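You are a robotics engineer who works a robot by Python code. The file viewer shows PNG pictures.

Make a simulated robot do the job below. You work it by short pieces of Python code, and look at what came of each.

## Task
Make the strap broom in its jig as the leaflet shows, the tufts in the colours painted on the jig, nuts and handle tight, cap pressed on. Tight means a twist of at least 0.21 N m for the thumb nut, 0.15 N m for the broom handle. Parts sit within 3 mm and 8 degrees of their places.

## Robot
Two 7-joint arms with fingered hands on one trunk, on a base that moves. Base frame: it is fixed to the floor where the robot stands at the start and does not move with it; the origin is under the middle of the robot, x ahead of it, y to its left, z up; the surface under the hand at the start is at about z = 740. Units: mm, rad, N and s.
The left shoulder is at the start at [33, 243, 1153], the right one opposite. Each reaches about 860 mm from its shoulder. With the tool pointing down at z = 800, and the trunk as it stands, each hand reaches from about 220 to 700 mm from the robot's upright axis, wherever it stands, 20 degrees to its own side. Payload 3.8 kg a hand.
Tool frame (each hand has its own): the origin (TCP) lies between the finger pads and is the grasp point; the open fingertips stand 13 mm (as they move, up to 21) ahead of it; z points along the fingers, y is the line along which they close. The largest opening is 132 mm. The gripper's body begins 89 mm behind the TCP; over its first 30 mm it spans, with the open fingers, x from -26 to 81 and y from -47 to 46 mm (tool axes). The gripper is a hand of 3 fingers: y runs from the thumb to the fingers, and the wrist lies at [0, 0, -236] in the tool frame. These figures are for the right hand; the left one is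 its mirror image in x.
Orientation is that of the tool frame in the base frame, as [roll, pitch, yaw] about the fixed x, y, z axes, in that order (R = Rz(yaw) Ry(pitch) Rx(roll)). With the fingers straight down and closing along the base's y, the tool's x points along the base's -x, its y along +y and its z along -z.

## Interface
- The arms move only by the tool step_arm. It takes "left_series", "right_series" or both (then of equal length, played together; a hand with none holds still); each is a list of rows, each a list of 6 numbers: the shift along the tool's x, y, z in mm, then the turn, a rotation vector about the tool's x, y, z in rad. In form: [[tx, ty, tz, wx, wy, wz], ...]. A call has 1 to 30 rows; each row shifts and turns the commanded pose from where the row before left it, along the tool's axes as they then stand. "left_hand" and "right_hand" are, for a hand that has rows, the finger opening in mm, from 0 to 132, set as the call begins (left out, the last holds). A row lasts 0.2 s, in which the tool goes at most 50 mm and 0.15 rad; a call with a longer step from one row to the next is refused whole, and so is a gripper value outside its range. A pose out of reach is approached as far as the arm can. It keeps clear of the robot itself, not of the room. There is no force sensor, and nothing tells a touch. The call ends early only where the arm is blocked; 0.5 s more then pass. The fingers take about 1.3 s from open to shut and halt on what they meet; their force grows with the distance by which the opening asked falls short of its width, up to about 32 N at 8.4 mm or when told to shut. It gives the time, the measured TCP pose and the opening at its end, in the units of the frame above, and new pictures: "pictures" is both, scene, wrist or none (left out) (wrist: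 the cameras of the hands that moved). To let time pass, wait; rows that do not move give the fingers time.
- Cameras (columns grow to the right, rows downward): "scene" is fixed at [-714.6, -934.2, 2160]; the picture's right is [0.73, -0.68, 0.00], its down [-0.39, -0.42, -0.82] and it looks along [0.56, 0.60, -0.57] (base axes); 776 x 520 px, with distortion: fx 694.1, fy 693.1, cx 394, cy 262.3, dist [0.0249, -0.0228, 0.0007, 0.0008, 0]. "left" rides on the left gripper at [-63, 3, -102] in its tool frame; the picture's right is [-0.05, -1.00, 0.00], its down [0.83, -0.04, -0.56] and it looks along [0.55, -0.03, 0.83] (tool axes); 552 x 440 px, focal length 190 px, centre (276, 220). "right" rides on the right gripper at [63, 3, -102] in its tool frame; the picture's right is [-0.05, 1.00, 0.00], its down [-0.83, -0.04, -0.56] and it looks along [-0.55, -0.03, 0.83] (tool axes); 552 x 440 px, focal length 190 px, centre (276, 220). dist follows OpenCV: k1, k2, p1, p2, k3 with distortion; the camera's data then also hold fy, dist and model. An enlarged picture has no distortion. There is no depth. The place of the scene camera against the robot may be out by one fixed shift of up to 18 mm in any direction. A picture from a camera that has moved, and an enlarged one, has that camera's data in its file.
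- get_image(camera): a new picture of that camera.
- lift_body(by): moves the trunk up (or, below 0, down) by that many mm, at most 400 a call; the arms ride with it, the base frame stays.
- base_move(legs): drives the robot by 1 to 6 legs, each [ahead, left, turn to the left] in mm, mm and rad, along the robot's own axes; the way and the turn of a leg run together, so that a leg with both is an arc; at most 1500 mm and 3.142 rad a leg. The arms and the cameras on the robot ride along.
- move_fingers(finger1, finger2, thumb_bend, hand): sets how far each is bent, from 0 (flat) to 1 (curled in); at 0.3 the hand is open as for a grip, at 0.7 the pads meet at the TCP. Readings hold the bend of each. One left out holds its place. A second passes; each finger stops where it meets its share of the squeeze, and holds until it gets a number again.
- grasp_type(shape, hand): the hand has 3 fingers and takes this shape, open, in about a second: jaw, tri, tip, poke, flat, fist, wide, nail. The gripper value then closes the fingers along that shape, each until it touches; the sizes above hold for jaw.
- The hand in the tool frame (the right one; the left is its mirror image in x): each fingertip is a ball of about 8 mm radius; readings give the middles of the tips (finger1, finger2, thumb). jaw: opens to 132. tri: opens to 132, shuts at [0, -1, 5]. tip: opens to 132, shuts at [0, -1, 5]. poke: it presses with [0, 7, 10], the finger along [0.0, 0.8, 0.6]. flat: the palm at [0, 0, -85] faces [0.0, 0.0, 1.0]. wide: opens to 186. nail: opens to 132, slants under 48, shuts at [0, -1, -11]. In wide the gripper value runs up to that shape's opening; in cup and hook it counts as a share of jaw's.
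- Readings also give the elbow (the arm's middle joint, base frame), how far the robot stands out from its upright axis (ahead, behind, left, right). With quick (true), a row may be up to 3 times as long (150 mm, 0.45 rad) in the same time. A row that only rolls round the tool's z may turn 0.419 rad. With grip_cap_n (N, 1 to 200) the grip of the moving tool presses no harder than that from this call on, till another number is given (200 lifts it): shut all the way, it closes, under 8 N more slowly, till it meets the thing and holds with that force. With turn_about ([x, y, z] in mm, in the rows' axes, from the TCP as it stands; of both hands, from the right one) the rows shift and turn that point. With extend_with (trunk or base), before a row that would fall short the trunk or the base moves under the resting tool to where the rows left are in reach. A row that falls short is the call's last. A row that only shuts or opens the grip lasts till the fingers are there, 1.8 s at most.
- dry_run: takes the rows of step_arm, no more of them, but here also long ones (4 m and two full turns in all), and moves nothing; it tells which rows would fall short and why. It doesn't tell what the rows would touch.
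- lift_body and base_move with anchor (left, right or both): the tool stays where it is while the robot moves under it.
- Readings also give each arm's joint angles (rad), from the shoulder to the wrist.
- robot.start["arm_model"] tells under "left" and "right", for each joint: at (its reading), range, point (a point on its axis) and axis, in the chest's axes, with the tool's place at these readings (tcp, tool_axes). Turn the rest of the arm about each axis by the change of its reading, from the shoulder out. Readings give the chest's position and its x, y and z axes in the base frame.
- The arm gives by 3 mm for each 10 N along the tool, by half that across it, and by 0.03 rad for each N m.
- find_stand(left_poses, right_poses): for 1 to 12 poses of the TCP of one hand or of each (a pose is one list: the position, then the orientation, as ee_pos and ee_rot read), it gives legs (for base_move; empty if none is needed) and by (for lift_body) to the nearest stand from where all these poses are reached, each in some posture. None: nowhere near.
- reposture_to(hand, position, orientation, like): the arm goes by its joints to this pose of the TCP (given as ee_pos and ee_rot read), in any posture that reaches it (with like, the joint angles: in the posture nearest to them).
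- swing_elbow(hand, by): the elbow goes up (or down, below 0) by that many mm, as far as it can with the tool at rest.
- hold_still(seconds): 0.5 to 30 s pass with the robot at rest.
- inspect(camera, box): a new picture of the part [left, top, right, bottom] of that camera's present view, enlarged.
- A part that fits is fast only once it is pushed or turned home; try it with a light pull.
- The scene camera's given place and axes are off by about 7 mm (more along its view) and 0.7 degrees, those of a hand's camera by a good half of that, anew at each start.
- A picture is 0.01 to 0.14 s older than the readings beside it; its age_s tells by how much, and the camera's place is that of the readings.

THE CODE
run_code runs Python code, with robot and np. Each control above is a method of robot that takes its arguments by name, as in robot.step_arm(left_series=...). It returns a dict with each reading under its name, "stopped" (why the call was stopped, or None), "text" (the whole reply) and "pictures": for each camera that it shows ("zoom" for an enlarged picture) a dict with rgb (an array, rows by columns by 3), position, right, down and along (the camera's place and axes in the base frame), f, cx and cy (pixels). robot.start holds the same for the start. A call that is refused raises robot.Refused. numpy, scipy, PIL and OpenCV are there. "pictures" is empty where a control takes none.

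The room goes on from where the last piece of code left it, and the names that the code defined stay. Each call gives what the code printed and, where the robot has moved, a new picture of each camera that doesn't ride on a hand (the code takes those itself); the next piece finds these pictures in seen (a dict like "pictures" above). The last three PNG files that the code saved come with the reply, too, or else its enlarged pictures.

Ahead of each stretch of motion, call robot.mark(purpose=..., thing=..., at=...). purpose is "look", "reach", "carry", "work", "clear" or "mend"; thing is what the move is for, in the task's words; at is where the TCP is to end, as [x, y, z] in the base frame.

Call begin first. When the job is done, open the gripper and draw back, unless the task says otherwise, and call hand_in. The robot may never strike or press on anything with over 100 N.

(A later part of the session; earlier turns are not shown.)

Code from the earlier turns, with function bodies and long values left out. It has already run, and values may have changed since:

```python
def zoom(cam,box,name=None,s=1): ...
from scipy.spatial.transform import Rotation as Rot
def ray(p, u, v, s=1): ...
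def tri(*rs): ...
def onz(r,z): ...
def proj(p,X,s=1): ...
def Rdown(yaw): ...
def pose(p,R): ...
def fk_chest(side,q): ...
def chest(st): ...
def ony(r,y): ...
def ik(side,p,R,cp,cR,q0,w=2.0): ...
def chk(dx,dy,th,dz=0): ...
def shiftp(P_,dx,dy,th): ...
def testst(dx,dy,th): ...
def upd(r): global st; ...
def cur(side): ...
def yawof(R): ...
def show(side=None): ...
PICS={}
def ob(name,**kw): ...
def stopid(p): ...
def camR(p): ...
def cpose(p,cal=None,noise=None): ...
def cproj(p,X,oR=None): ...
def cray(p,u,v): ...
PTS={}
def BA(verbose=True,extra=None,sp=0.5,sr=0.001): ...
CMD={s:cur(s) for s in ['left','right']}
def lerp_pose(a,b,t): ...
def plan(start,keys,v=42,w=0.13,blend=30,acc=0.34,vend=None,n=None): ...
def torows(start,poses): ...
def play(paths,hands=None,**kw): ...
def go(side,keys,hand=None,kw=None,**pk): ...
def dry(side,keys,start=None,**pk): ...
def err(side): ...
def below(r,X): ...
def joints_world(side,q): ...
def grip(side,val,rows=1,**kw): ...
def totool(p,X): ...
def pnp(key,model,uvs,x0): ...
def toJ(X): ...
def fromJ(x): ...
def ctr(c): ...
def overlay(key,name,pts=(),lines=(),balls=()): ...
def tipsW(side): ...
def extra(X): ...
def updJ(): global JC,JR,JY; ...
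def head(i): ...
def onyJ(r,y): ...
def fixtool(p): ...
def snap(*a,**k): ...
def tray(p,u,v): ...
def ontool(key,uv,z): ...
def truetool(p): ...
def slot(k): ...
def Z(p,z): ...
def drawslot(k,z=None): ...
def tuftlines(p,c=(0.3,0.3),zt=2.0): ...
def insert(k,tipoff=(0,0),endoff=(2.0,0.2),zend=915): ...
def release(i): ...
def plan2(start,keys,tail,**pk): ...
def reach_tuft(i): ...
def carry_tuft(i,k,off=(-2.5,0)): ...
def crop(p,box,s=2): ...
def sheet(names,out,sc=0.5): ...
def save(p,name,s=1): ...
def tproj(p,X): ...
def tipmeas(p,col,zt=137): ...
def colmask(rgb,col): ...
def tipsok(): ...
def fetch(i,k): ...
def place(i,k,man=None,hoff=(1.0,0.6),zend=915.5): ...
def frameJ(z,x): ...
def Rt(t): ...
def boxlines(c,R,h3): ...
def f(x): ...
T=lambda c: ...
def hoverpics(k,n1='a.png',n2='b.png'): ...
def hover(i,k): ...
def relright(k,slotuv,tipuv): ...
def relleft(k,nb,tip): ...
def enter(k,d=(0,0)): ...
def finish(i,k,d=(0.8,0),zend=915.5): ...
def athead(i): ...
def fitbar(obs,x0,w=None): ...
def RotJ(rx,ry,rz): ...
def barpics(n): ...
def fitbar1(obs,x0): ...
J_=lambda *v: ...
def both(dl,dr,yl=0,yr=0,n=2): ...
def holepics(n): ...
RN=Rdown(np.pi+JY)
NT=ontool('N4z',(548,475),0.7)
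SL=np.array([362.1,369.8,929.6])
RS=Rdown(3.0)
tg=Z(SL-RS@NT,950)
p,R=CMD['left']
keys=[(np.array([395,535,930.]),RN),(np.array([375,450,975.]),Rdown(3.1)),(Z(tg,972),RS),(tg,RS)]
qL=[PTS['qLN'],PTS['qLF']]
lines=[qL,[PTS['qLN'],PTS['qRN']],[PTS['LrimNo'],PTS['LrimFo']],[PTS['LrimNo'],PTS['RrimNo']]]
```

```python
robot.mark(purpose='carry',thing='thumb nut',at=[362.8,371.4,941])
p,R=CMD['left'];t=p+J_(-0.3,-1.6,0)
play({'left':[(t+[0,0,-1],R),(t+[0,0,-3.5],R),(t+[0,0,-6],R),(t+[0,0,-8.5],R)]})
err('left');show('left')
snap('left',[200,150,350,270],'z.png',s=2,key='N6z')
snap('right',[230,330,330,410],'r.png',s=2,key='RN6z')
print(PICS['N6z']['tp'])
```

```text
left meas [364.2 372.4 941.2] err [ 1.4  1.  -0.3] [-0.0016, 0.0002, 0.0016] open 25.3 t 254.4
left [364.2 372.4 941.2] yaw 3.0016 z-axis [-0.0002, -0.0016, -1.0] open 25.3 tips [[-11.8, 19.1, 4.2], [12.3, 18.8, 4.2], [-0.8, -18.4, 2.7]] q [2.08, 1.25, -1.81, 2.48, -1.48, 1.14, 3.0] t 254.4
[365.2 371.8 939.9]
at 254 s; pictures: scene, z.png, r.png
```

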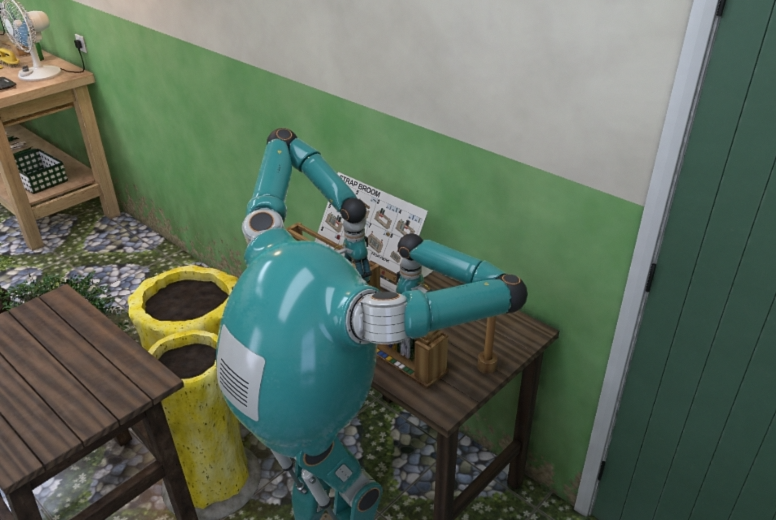

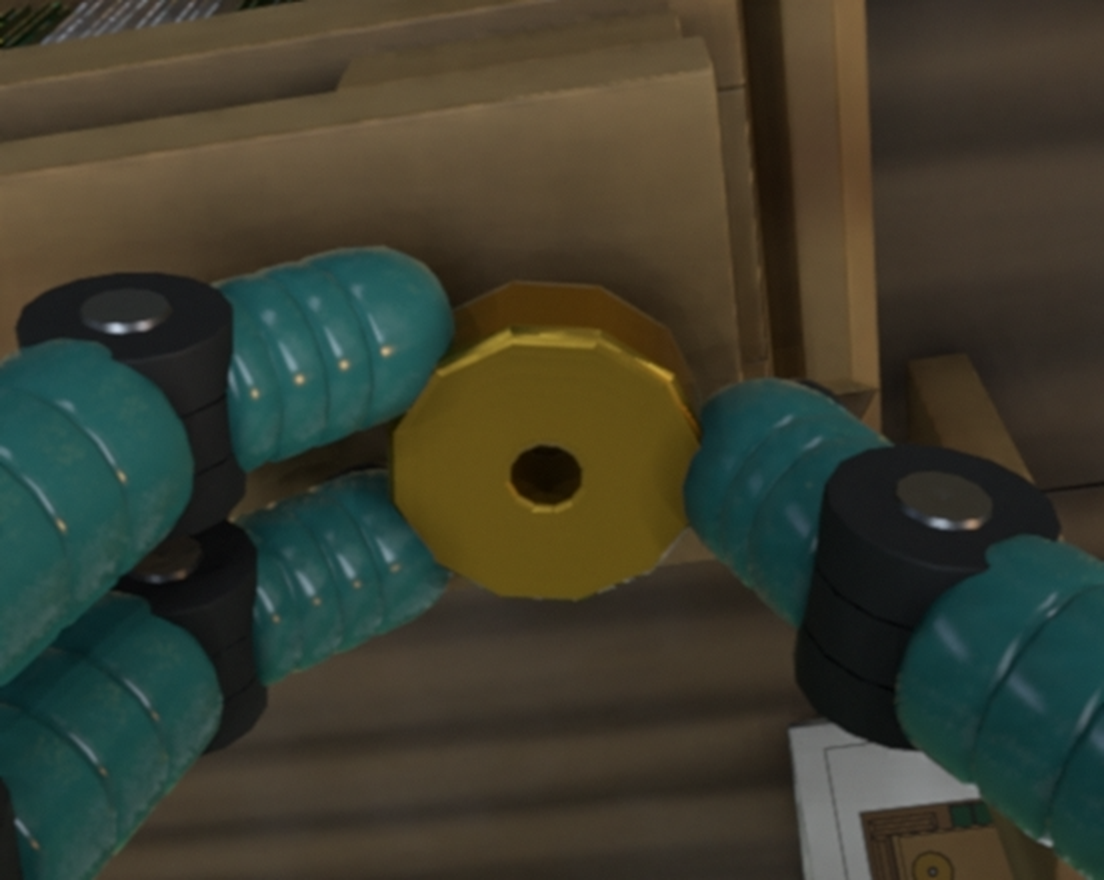

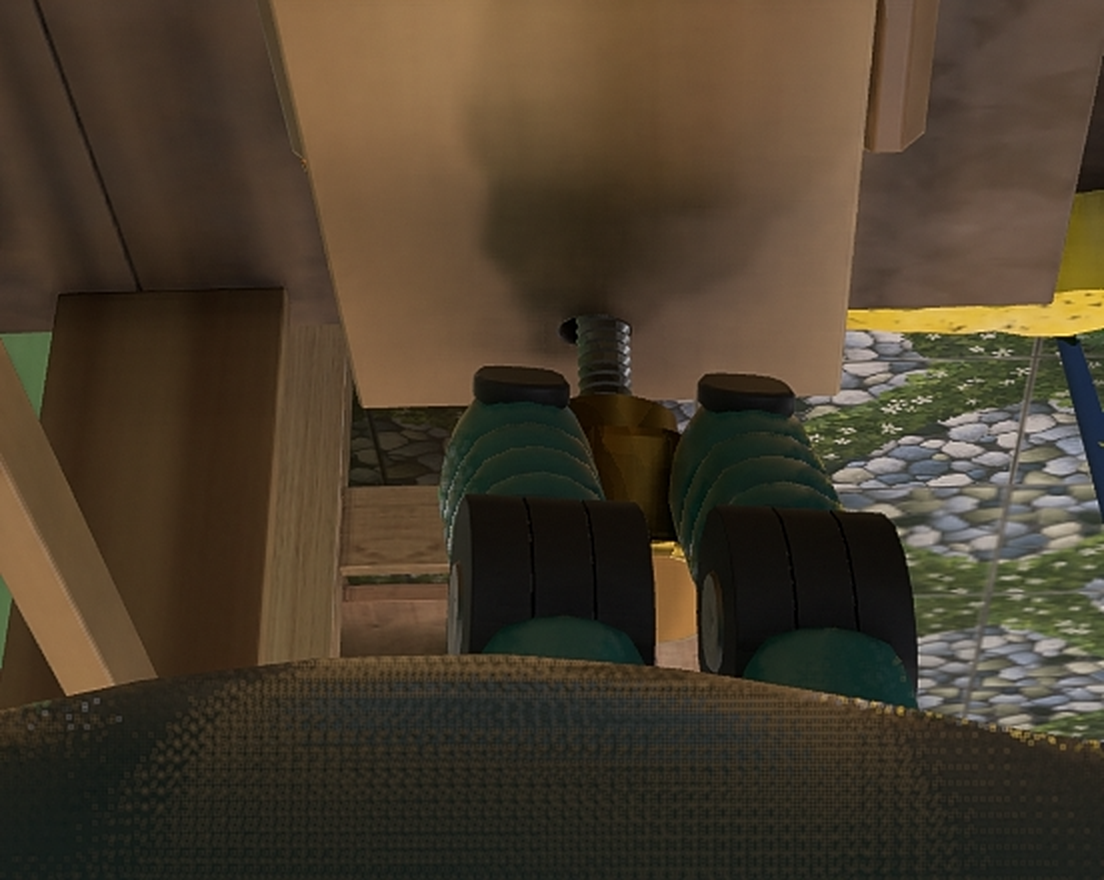

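```python
p,R=CMD['left']
play({'left':[(p+[0,0,-2],R),(p+[0,0,-4],R),(p+[0,0,-5.5],R)]})
err('left');show('left')
snap('left',[200,150,350,270],'z.png',s=2,key='N7z')
snap('right',[230,330,330,410],'r.png',s=2,key='RN7z')
print(PICS['N7z']['tp'])
for k,uv in (('RN5z',(615,507)),('RN6z',(612,394))):
    print(k,onyJ(cray(k,*uv),140.5-7.5+(1.6 if k=='RN5z' else 0)))
```

```text
left meas [363.3 371.7 936. ] err [0.5 0.3 0. ] [-0.0036, 0.0005, 0.0016] open 22.2 t 255.5
left [363.3 371.7 936. ] yaw 3.0016 z-axis [-0.0005, -0.0036, -1.0] open 22.2 tips [[-11.8, 17.8, 3.6], [12.4, 17.3, 4.8], [-0.4, -16.6, 1.5]] q [2.07, 1.25, -1.82, 2.47, -1.49, 1.14, 3.0] t 255.5
[365.1 372.2 935.9]
RN5z [  1.3 134.6 933.9]
RN6z [  1.2 133.  924.8]
at 255 s; pictures: scene, z.png, r.png
```

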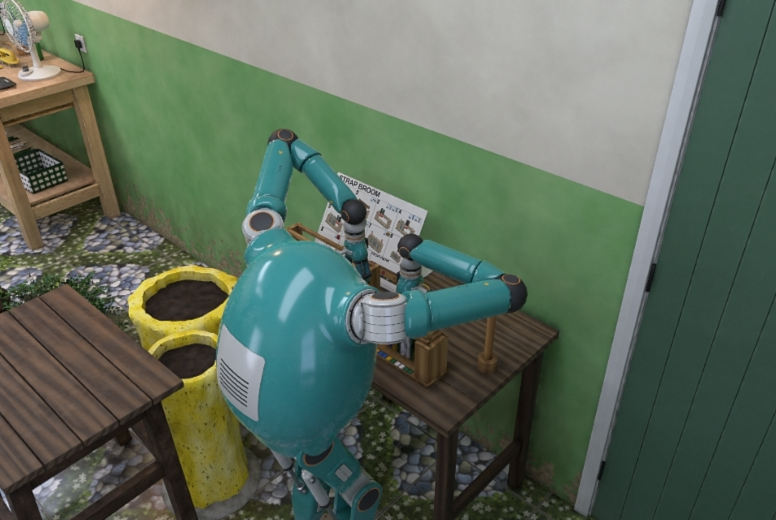

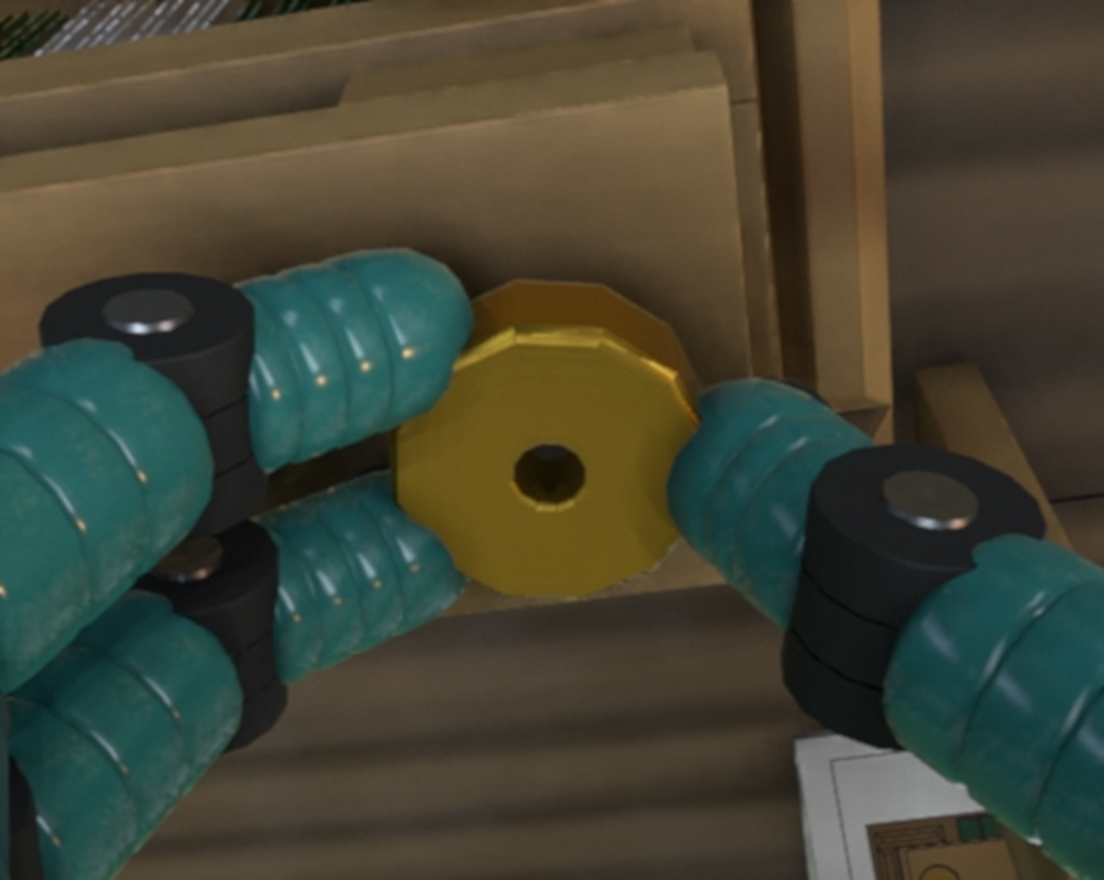

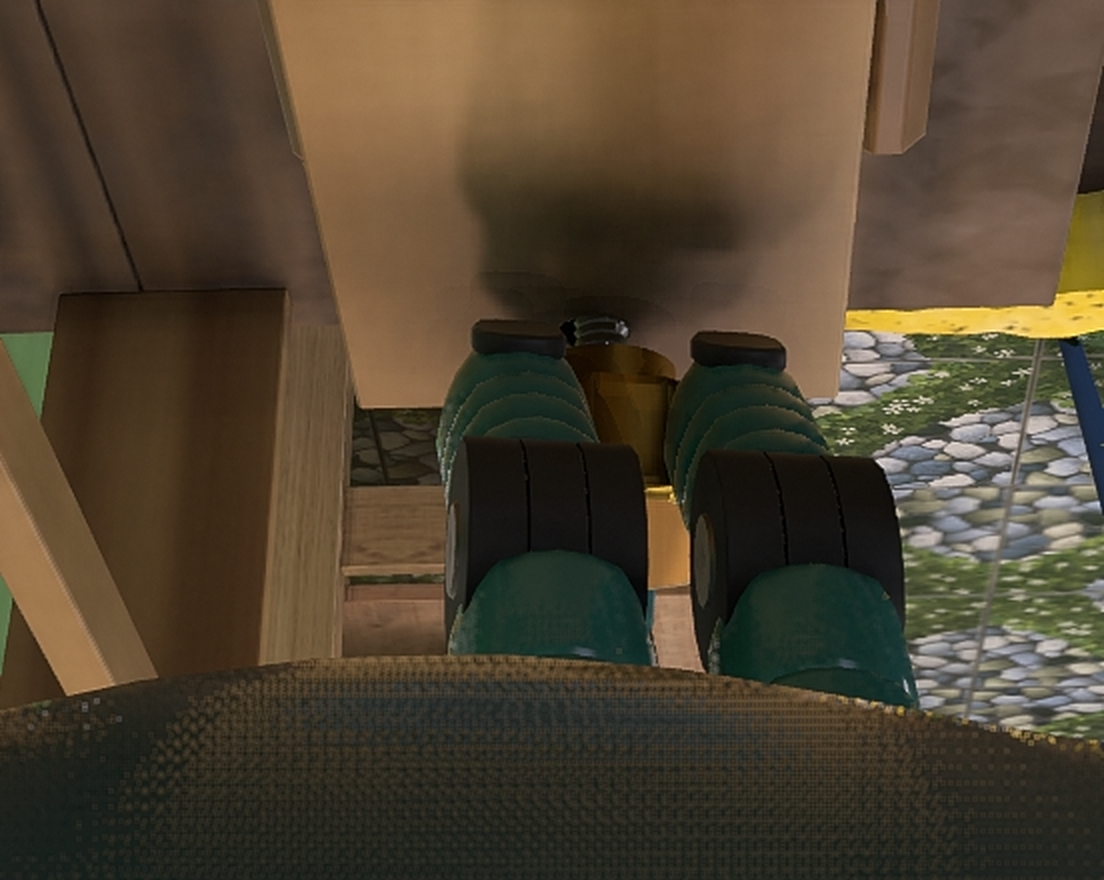

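```python
def screw(side,NT,dang,dz,hand=None,w=.145,ramp=True,**kw):
    p,R=CMD[side];ax=p+R@np.r_[NT[:2],0]
    n=int(np.ceil(abs(dang)/w+(1 if ramp else 0)))
    prof=np.ones(n)
    if ramp and n>2: prof[0]=prof[-1]=.5
    ts=np.cumsum(prof)/prof.sum();ps=[]
    for t in ts:
        Rz=Rot.from_euler('z',-dang*t).as_matrix()
        ps.append((ax+Rz@(p-ax)+[0,0,dz*t],Rz@R))
    return play({side:ps},{side:hand},**kw)
print('hub',onyJ(cray('RN7z',608,343),133),'nail',onyJ(cray('RN7z',520,321),140.5-24))
NT=ontool('N7z',(549,474),0.7);print(NT)
robot.mark(purpose='work',thing='thumb nut',at=[362,367,934])
screw('left',NT,3.0,-1.0,hand=16,grip_cap_n=20)
err('left');show('left');err('right')
snap('left',[200,150,350,270],'z.png',s=2,key='N8z')
snap('right',[230,330,330,410],'r.png',s=2,key='RN8z')
print(PICS['N8z']['tp'])
```

```text
hub [  1.5 133.  919.9] nail [ 10.1 116.5 923.7]
[-0.5  3.2  0.7]
left meas [362.1 365.9 934.9] err [ 0.8  0.9 -0.1] [-0.0006, -0.003, -0.0036] open 19.9 t 260.3
left [362.1 365.9 934.9] yaw -0.0036 z-axis [0.003, -0.0006, -1.0] open 19.9 tips [[-11.8, 17.1, 4.8], [12.3, 15.8, 3.2], [0.1, -15.8, 3.4]] q [2.04, 1.24, -1.75, 2.48, -1.5, 1.18, 0.04] t 260.3
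right meas [377.2 156.4 914.5] err [ 0.7 -0.7 -1.1] [0.0009, 0.0017, 0.0027] open 46.8 t 260.3
[362.6 365.2 934.3]
at 260 s; pictures: scene, z.png, r.png
```

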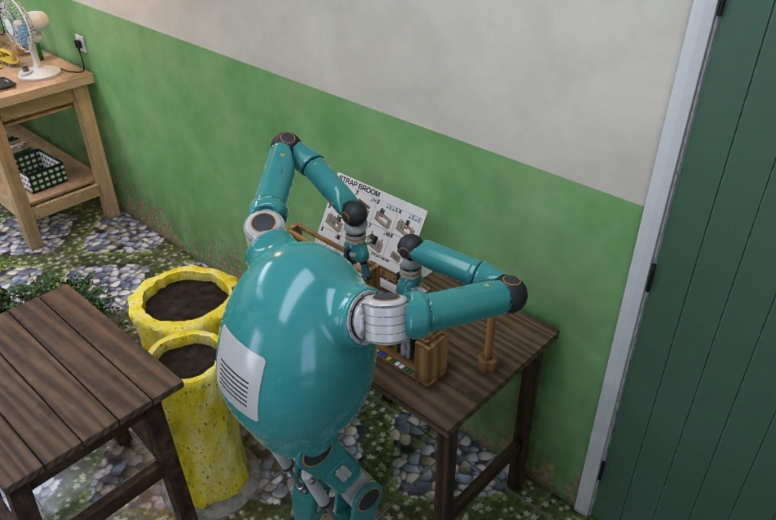

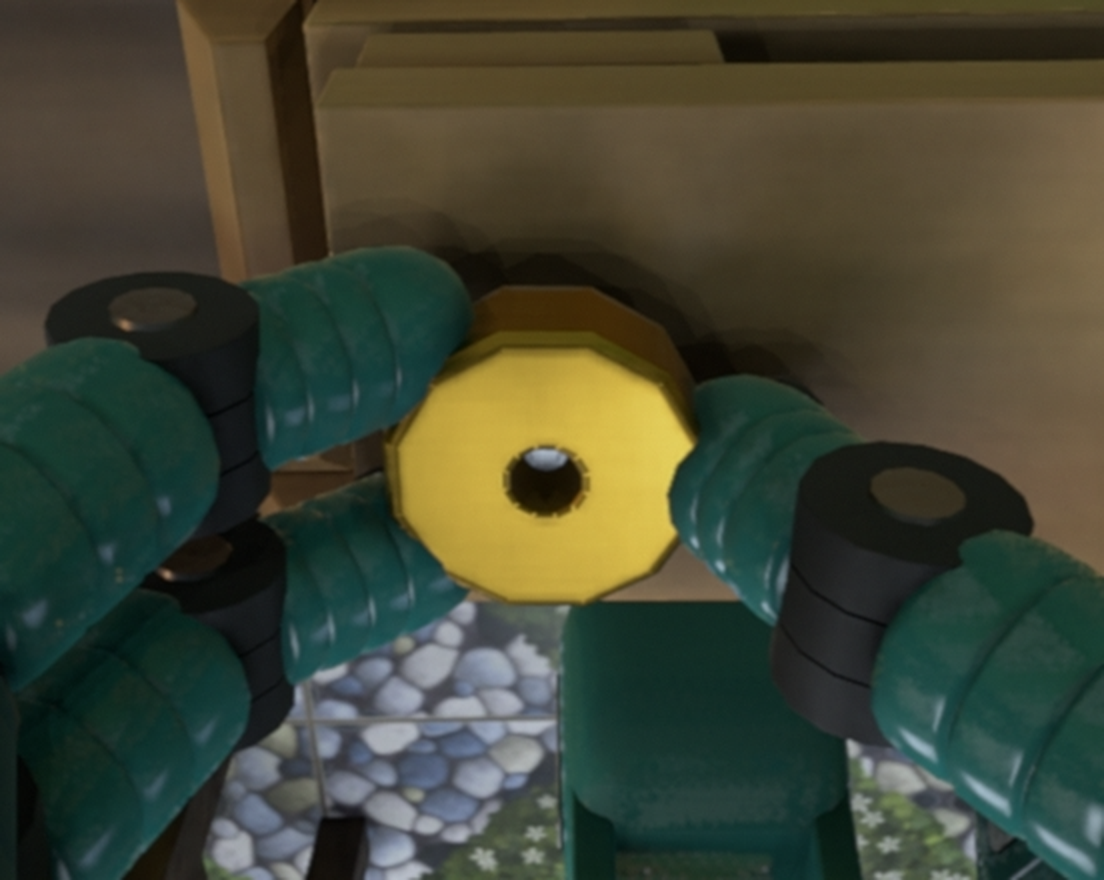

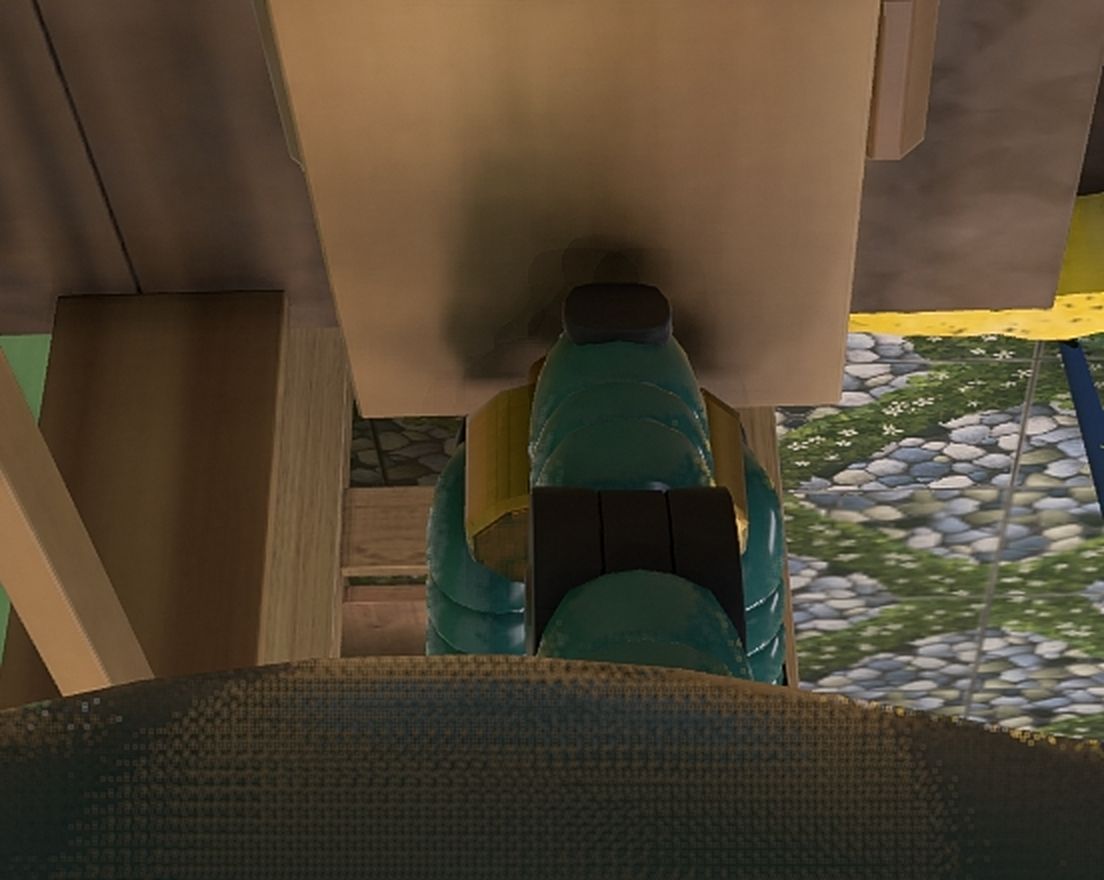

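```python
for nm,k,uv,z in [('bar end N7','N7z',(728,88),915.5),('bar end N8','N8z',(317,105),915.5),('rim N7','N7z',(891,400),880.2),('rim N7','N7z',(879,2),880.2),('rim N8','N8z',(179,2),880.2),('rim N8','N8z',(219,278),880.2),('comb N8','N8z',(305,24),892.2)]:
    print(nm,toJ(onz(cray(k,*uv),z)))
print('rim model',toJ(PTS['LrimNo']),toJ(PTS['LrimFo']),'comb',toJ(PTS['qLF']))
for k,uv in (('N7z',(549,474)),('N8z',(546,481))):
    P=PICS[k];n=ontool(k,uv,0.7);print(k,n,toJ(P['tp']+P['tR']@n))
snap('left',[250,200,300,240],'z.png',s=2,key='N8h')
snap('right',None,'r.png',s=2,key='RN8')
```

```text
bar end N7 [-24.1 160.7 915.5]
bar end N8 [ 29.6 160.1 915.5]
rim N7 [ 31.6 180.7 880.2]
rim N7 [-20.  180.8 880.2]
rim N8 [ 30.8 180.6 880.2]
rim N8 [ -2.4 181.2 880.2]
comb N8 [ 31.1 164.6 892.2]
rim model [-42.9 179.8 880.5] [ 42.9 180.5 880.1] comb [ 29.8 166.2 892.2]
N7z [-0.5  3.2  0.7] [  2.1 140.1 935.2]
N8z [0.2 3.5 0.7] [  0.3 139.8 933.6]
at 260 s; pictures: z.png, r.png
```

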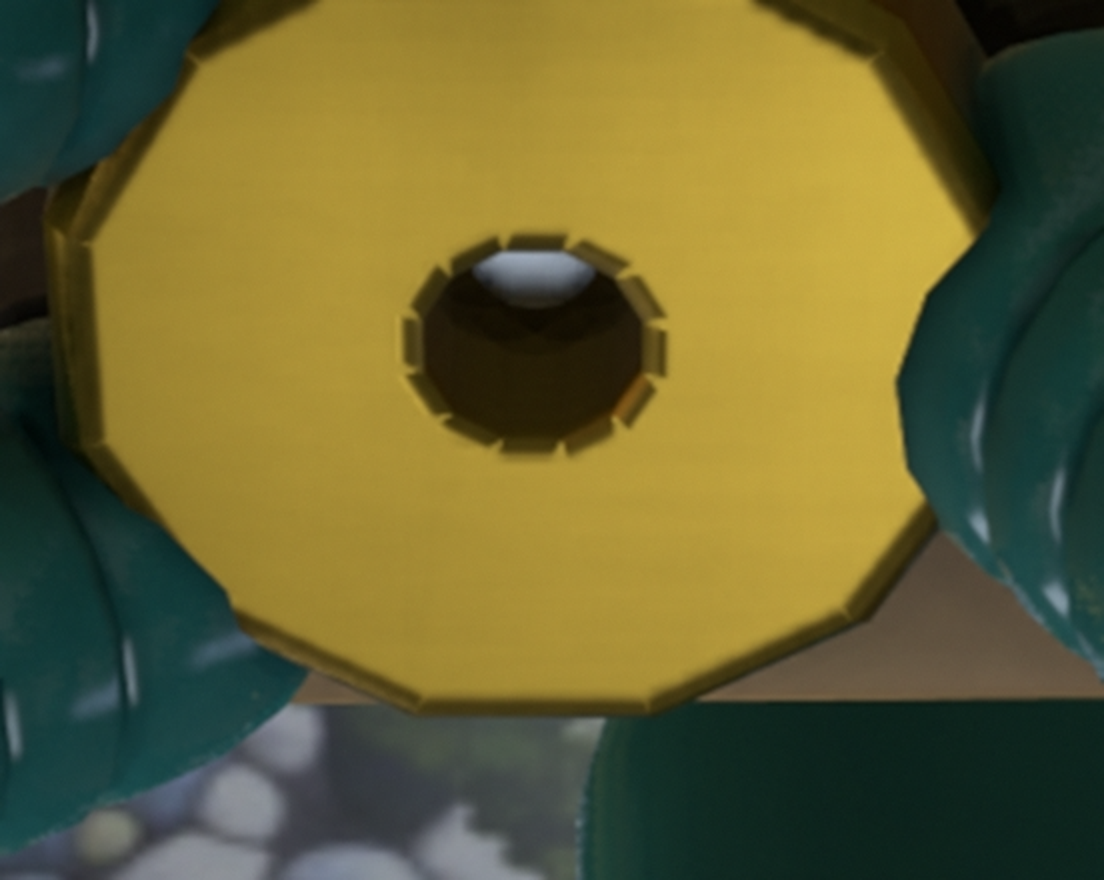

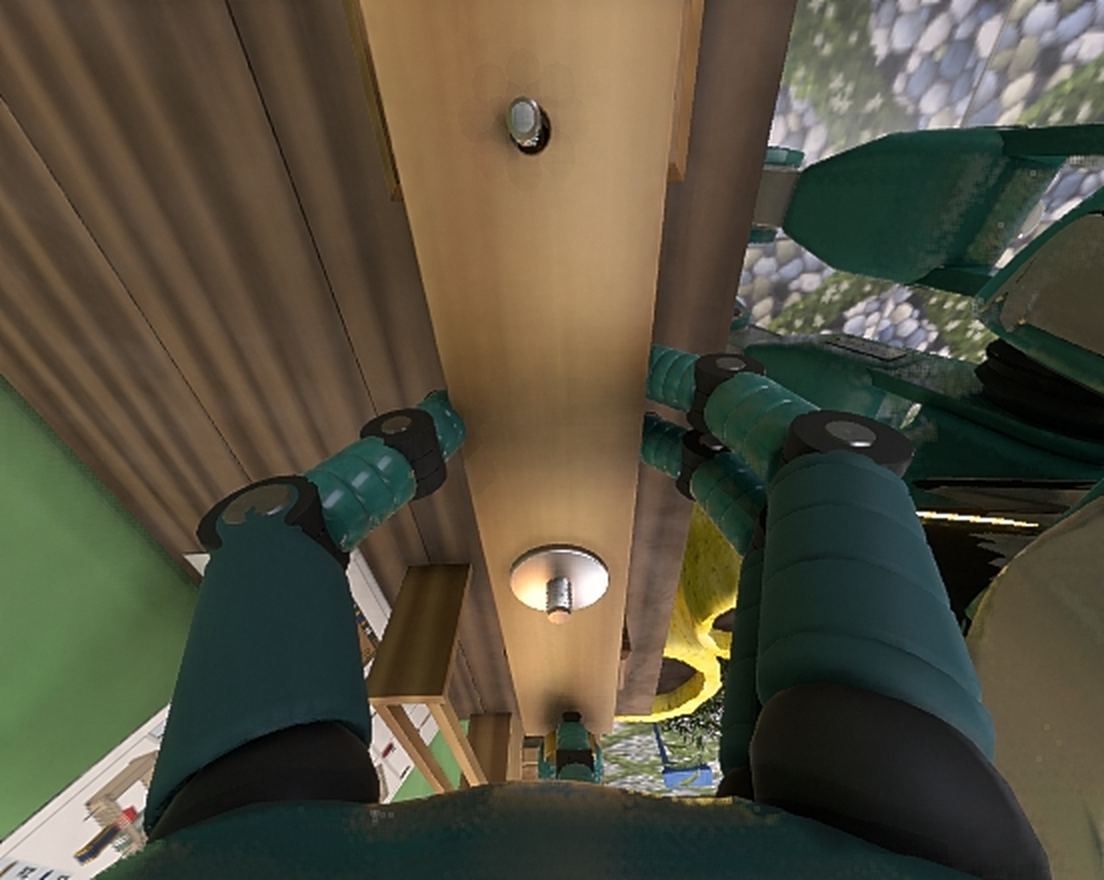

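```python
NT=np.array([-0.3,3.4,0])
screw('left',NT,2.95,-0.8)
err('left');show('left');err('right')
snap('left',[200,150,350,270],'l.png',s=2,key='N9z')
snap('left',[250,200,300,240],'z.png',s=2,key='N9h')
snap('right',[230,330,330,410],'r.png',s=2,key='RN9z')
print(PICS['N9z']['tp'])
```

```text
left meas [361.8 370.6 934.7] err [ 0.6 -1.2  0.5] [0.0025, 0.0005, -0.0016] open 18.4 t 265.1
left [361.8 370.6 934.7] yaw -2.9516 z-axis [-0.0005, 0.0025, -1.0] open 18.4 tips [[-12.0, 18.4, 4.8], [12.2, 16.6, 5.4], [0.1, -15.8, 3.4]] q [1.97, 1.26, -1.68, 2.48, -1.5, 1.22, -2.93] t 265.1
right meas [377.5 156.5 914.6] err [ 1.  -0.6 -1. ] [0.0019, 0.0017, 0.0027] open 46.7 t 265.1
[362.9 371.1 934.9]
at 265 s; pictures: scene, l.png, z.png, r.png
```

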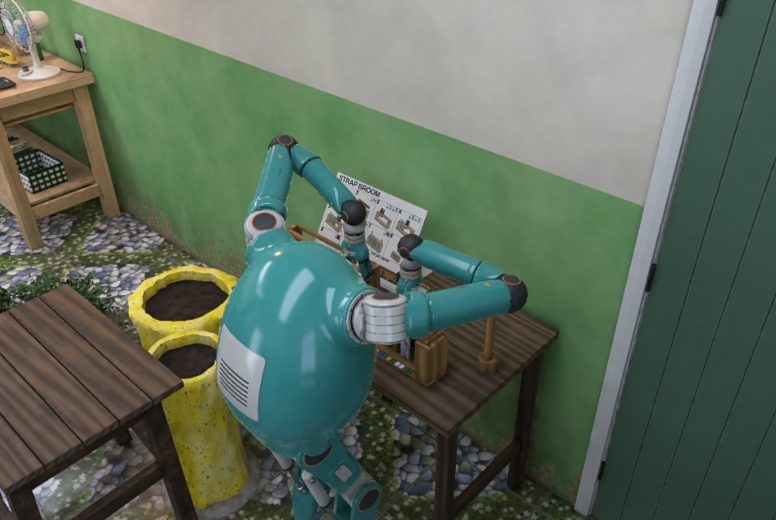

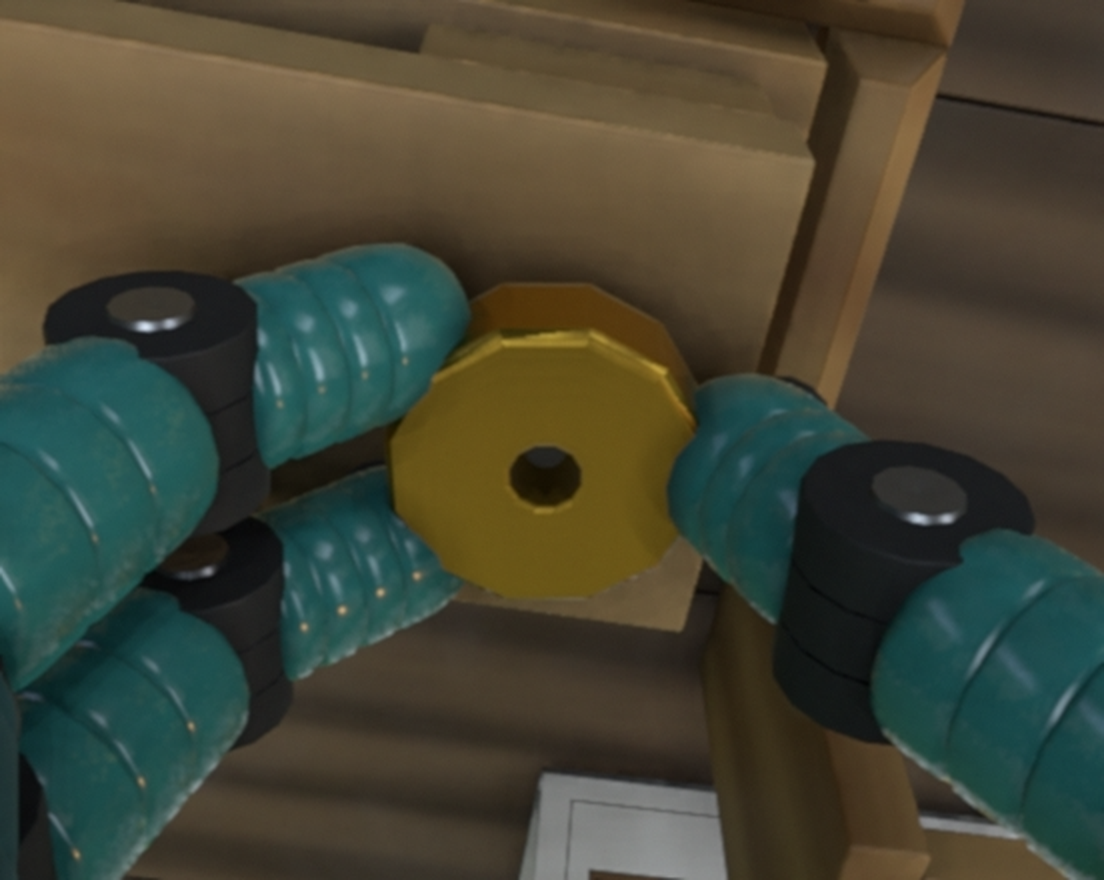

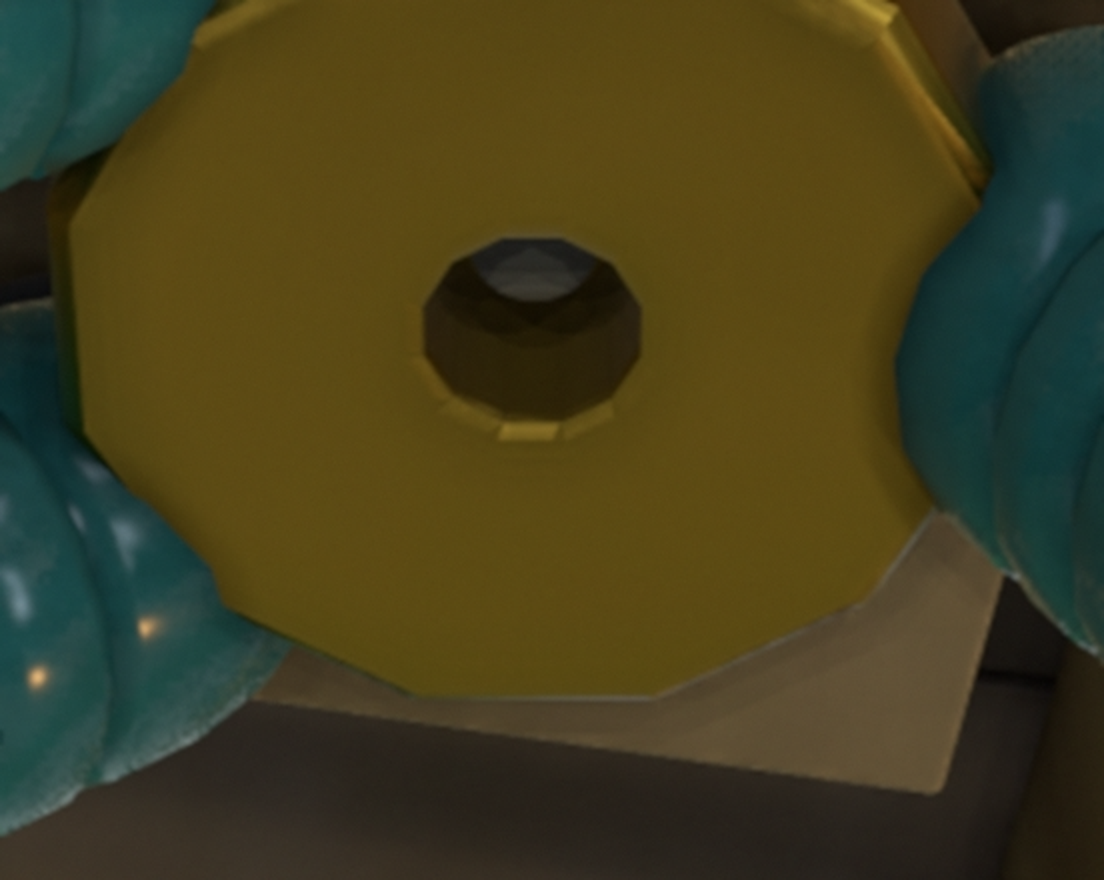

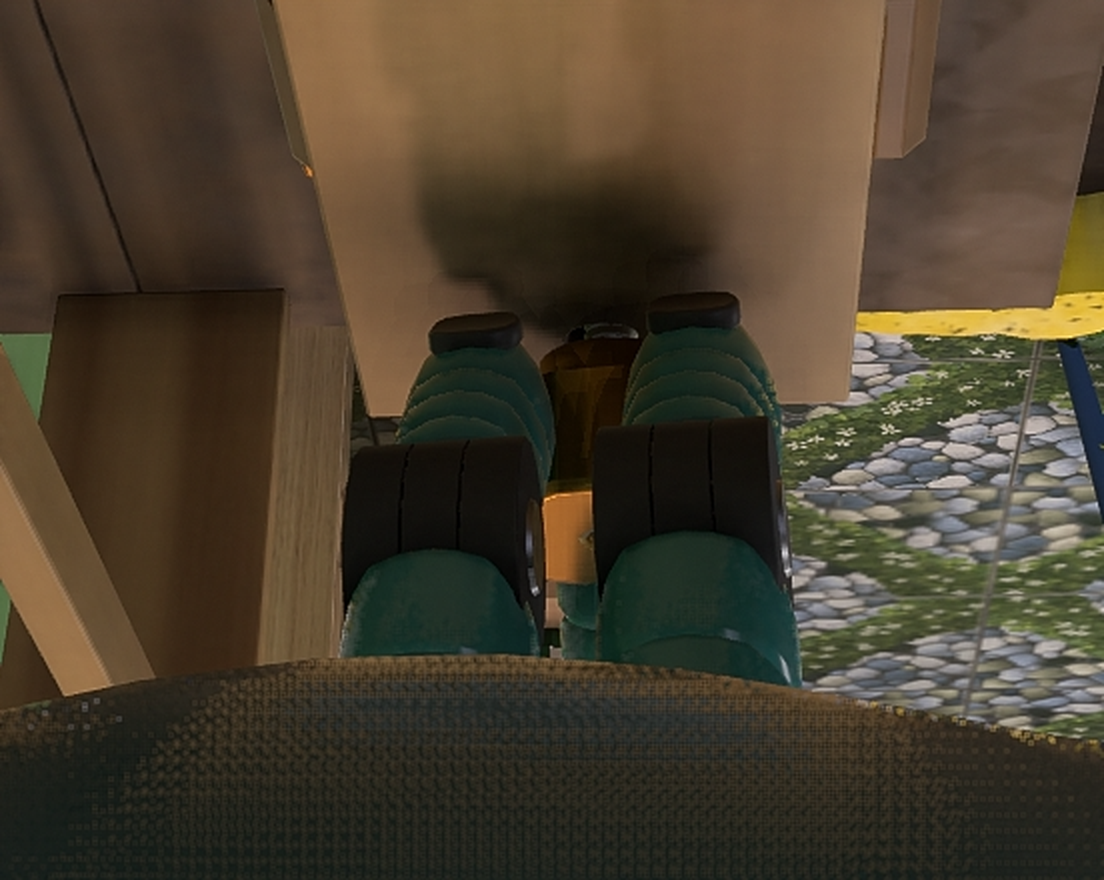

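```python
def roll(side,NT,ang,hand=None,w=.40,lead=0,dz=0,**kw):
    """ang>0: clockwise from above; about the axis through NT (tool frame)"""
    n=int(np.ceil(abs(ang)/w+1));prof=np.ones(n)
    if n>2: prof[0]=prof[-1]=.5
    da=prof/prof.sum()*ang
    rows=[[0,0,float(dz)/lead,0,0,0] for _ in range(lead)]+[[0,0,0,0,0,float(a)] for a in da]
    a={side+'_series':rows}
    if hand is not None: a[side+'_hand']=float(hand)
    r=upd(robot.step_arm(**a,turn_about=[float(NT[0]),float(NT[1]),0.],**kw))
    p,R=CMD[side];n_=np.r_[NT[:2],0];R2=R@Rot.from_euler('z',ang).as_matrix()
    CMD[side]=(p+R@n_-R2@n_+R[:,2]*(dz if lead else 0),R2)
    e=np.linalg.norm(cur(side)[0]-CMD[side][0]);er=Rot.from_matrix(cur(side)[1].T@CMD[side][1]).magnitude()
    if r['stopped'] or e>6 or er>.06: print(r['text'][:1200]);raise RuntimeError('roll fell short %.1f %.3f'%(e,er))
    return r
robot.mark(purpose='work',thing='thumb nut',at=[362,372,933])
roll('left',NT,-np.radians(330),hand=42,lead=1,dz=0.5)
err('left');show('left')
snap('left',[200,150,350,270],'l.png',s=2,key='N10z')
snap('right',[230,330,330,410],'r.png',s=2,key='RN10z')
```

```text
left meas [364.2 372.4 934.6] err [1.2 0.8 0.9] [0.0041, 0.0039, 0.004] open 40.9 t 269.7
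left [364.2 372.4 934.6] yaw 2.8136 z-axis [-0.0039, 0.0041, -1.0] open 40.9 tips [[-12.7, 28.7, 6.0], [12.8, 29.2, 6.0], [0.2, -29.6, 4.5]] q [2.06, 1.25, -1.81, 2.47, -1.49, 1.15, 2.82] t 269.7
at 270 s; pictures: scene, l.png, r.png
```

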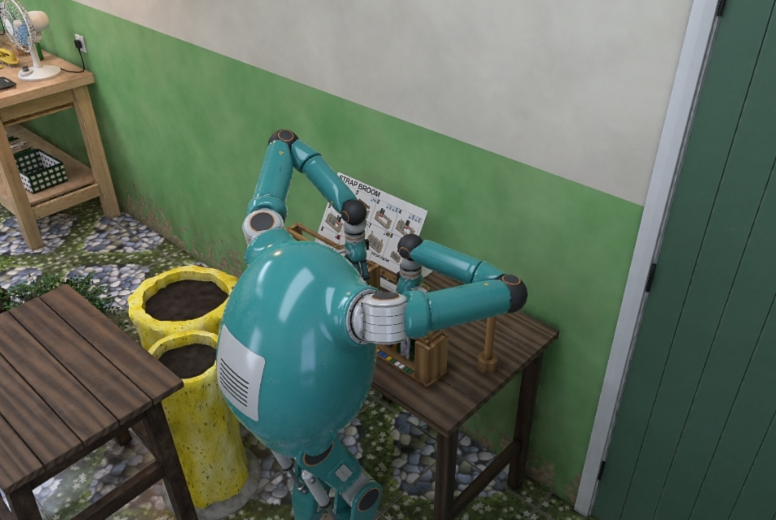

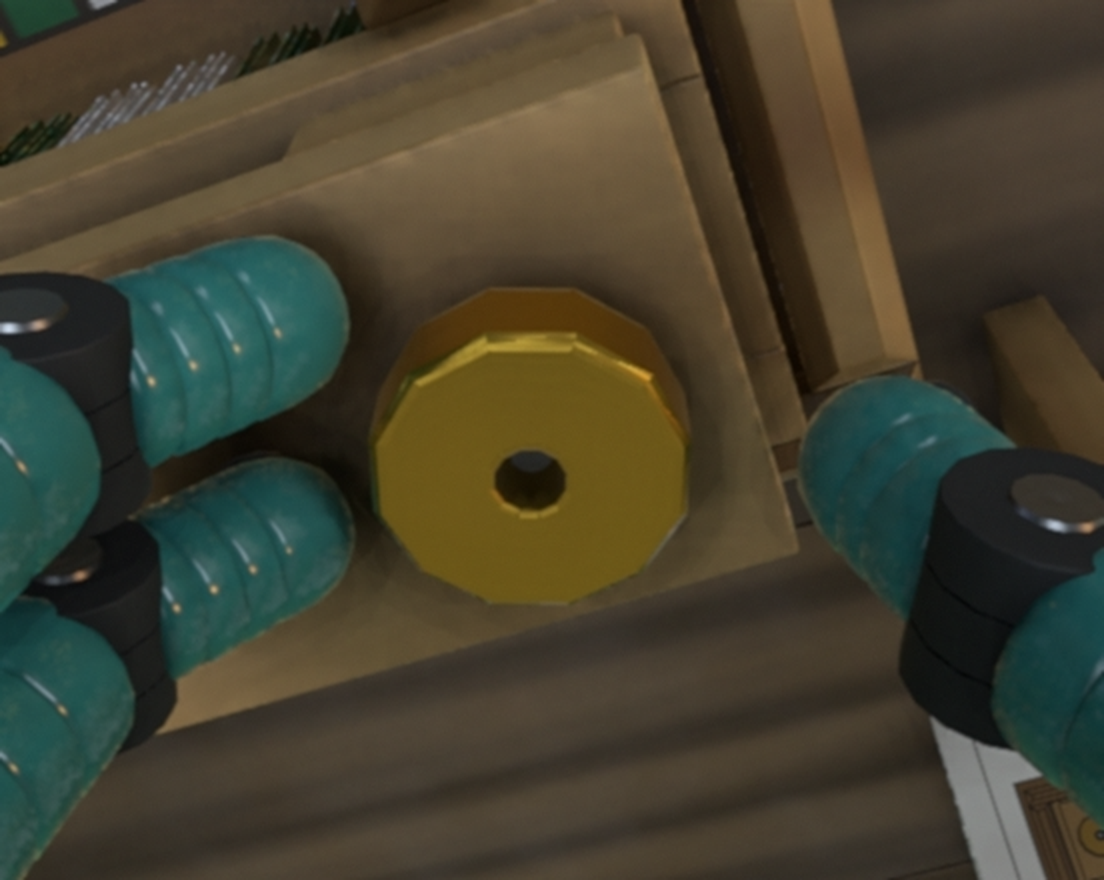

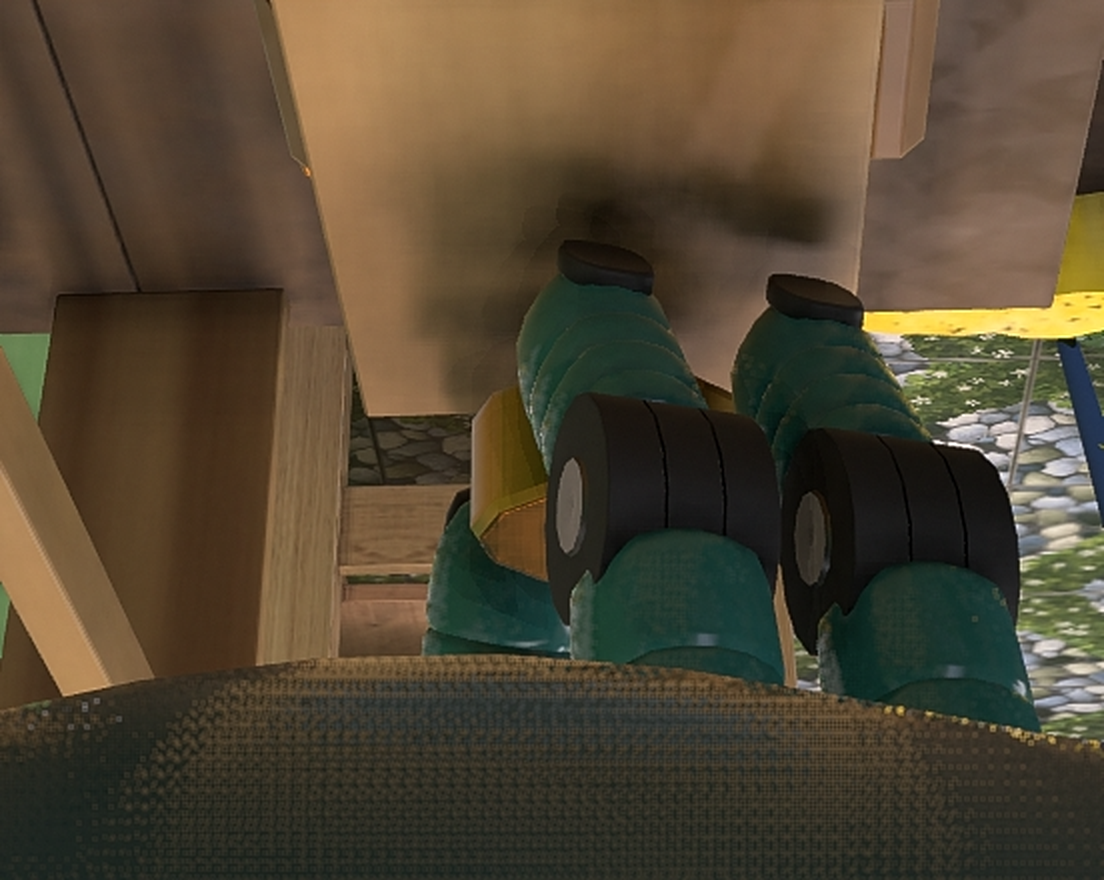

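```python
n=ontool('N10z',(530,483),0.5);print(n)
p,R=CMD['left'];t=p+R@np.array([0.4,1.3,0.9])
play({'left':[(p+(t-p)*.6,R),(t,R),(t,R)]},{'left':13},grip_cap_n=22)
err('left');show('left')
snap('left',[250,200,300,240],'z0.png',s=1,key='N11h')
roll('left',NT,np.radians(330),w=.33)
err('left');show('left');err('right')
snap('left',[200,150,350,270],'l.png',s=2,key='N12z')
snap('left',[250,200,300,240],'z1.png',s=1,key='N12h')
snap('right',[230,330,330,410],'r.png',s=2,key='RN12z')
sheet(['z0.png','z1.png'],'z.png',1)
```

```text
[0.4 4.9 0.5]
left meas [364.8 370.5 934.1] err [1.9 0.3 1.3] [0.0038, 0.0029, 0.001] open 23.3 t 271.1
left [364.8 370.5 934.1] yaw 2.8106 z-axis [-0.0029, 0.0038, -1.0] open 23.3 tips [[-12.2, 19.0, 5.3], [12.1, 19.4, 4.0], [0.5, -18.2, 2.8]] q [2.06, 1.24, -1.81, 2.47, -1.49, 1.15, 2.82] t 271.1
left meas [362.1 370.3 933.6] err [ 0.9 -0.2  0.8] [0.001, -0.0018, 0.0054] open 23.2 t 276.1
left [362.1 370.3 933.6] yaw -2.9446 z-axis [0.0018, 0.001, -1.0] open 23.2 tips [[-12.2, 19.0, 5.3], [12.2, 19.4, 4.5], [0.5, -18.2, 2.8]] q [1.96, 1.25, -1.69, 2.48, -1.51, 1.22, -2.92] t 276.1
right meas [377.5 156.4 914.4] err [ 1.  -0.7 -1.2] [0.0009, 0.0017, 0.0037] open 46.7 t 276.1
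at 276 s; pictures: scene, z1.png, r.png, z.png
```

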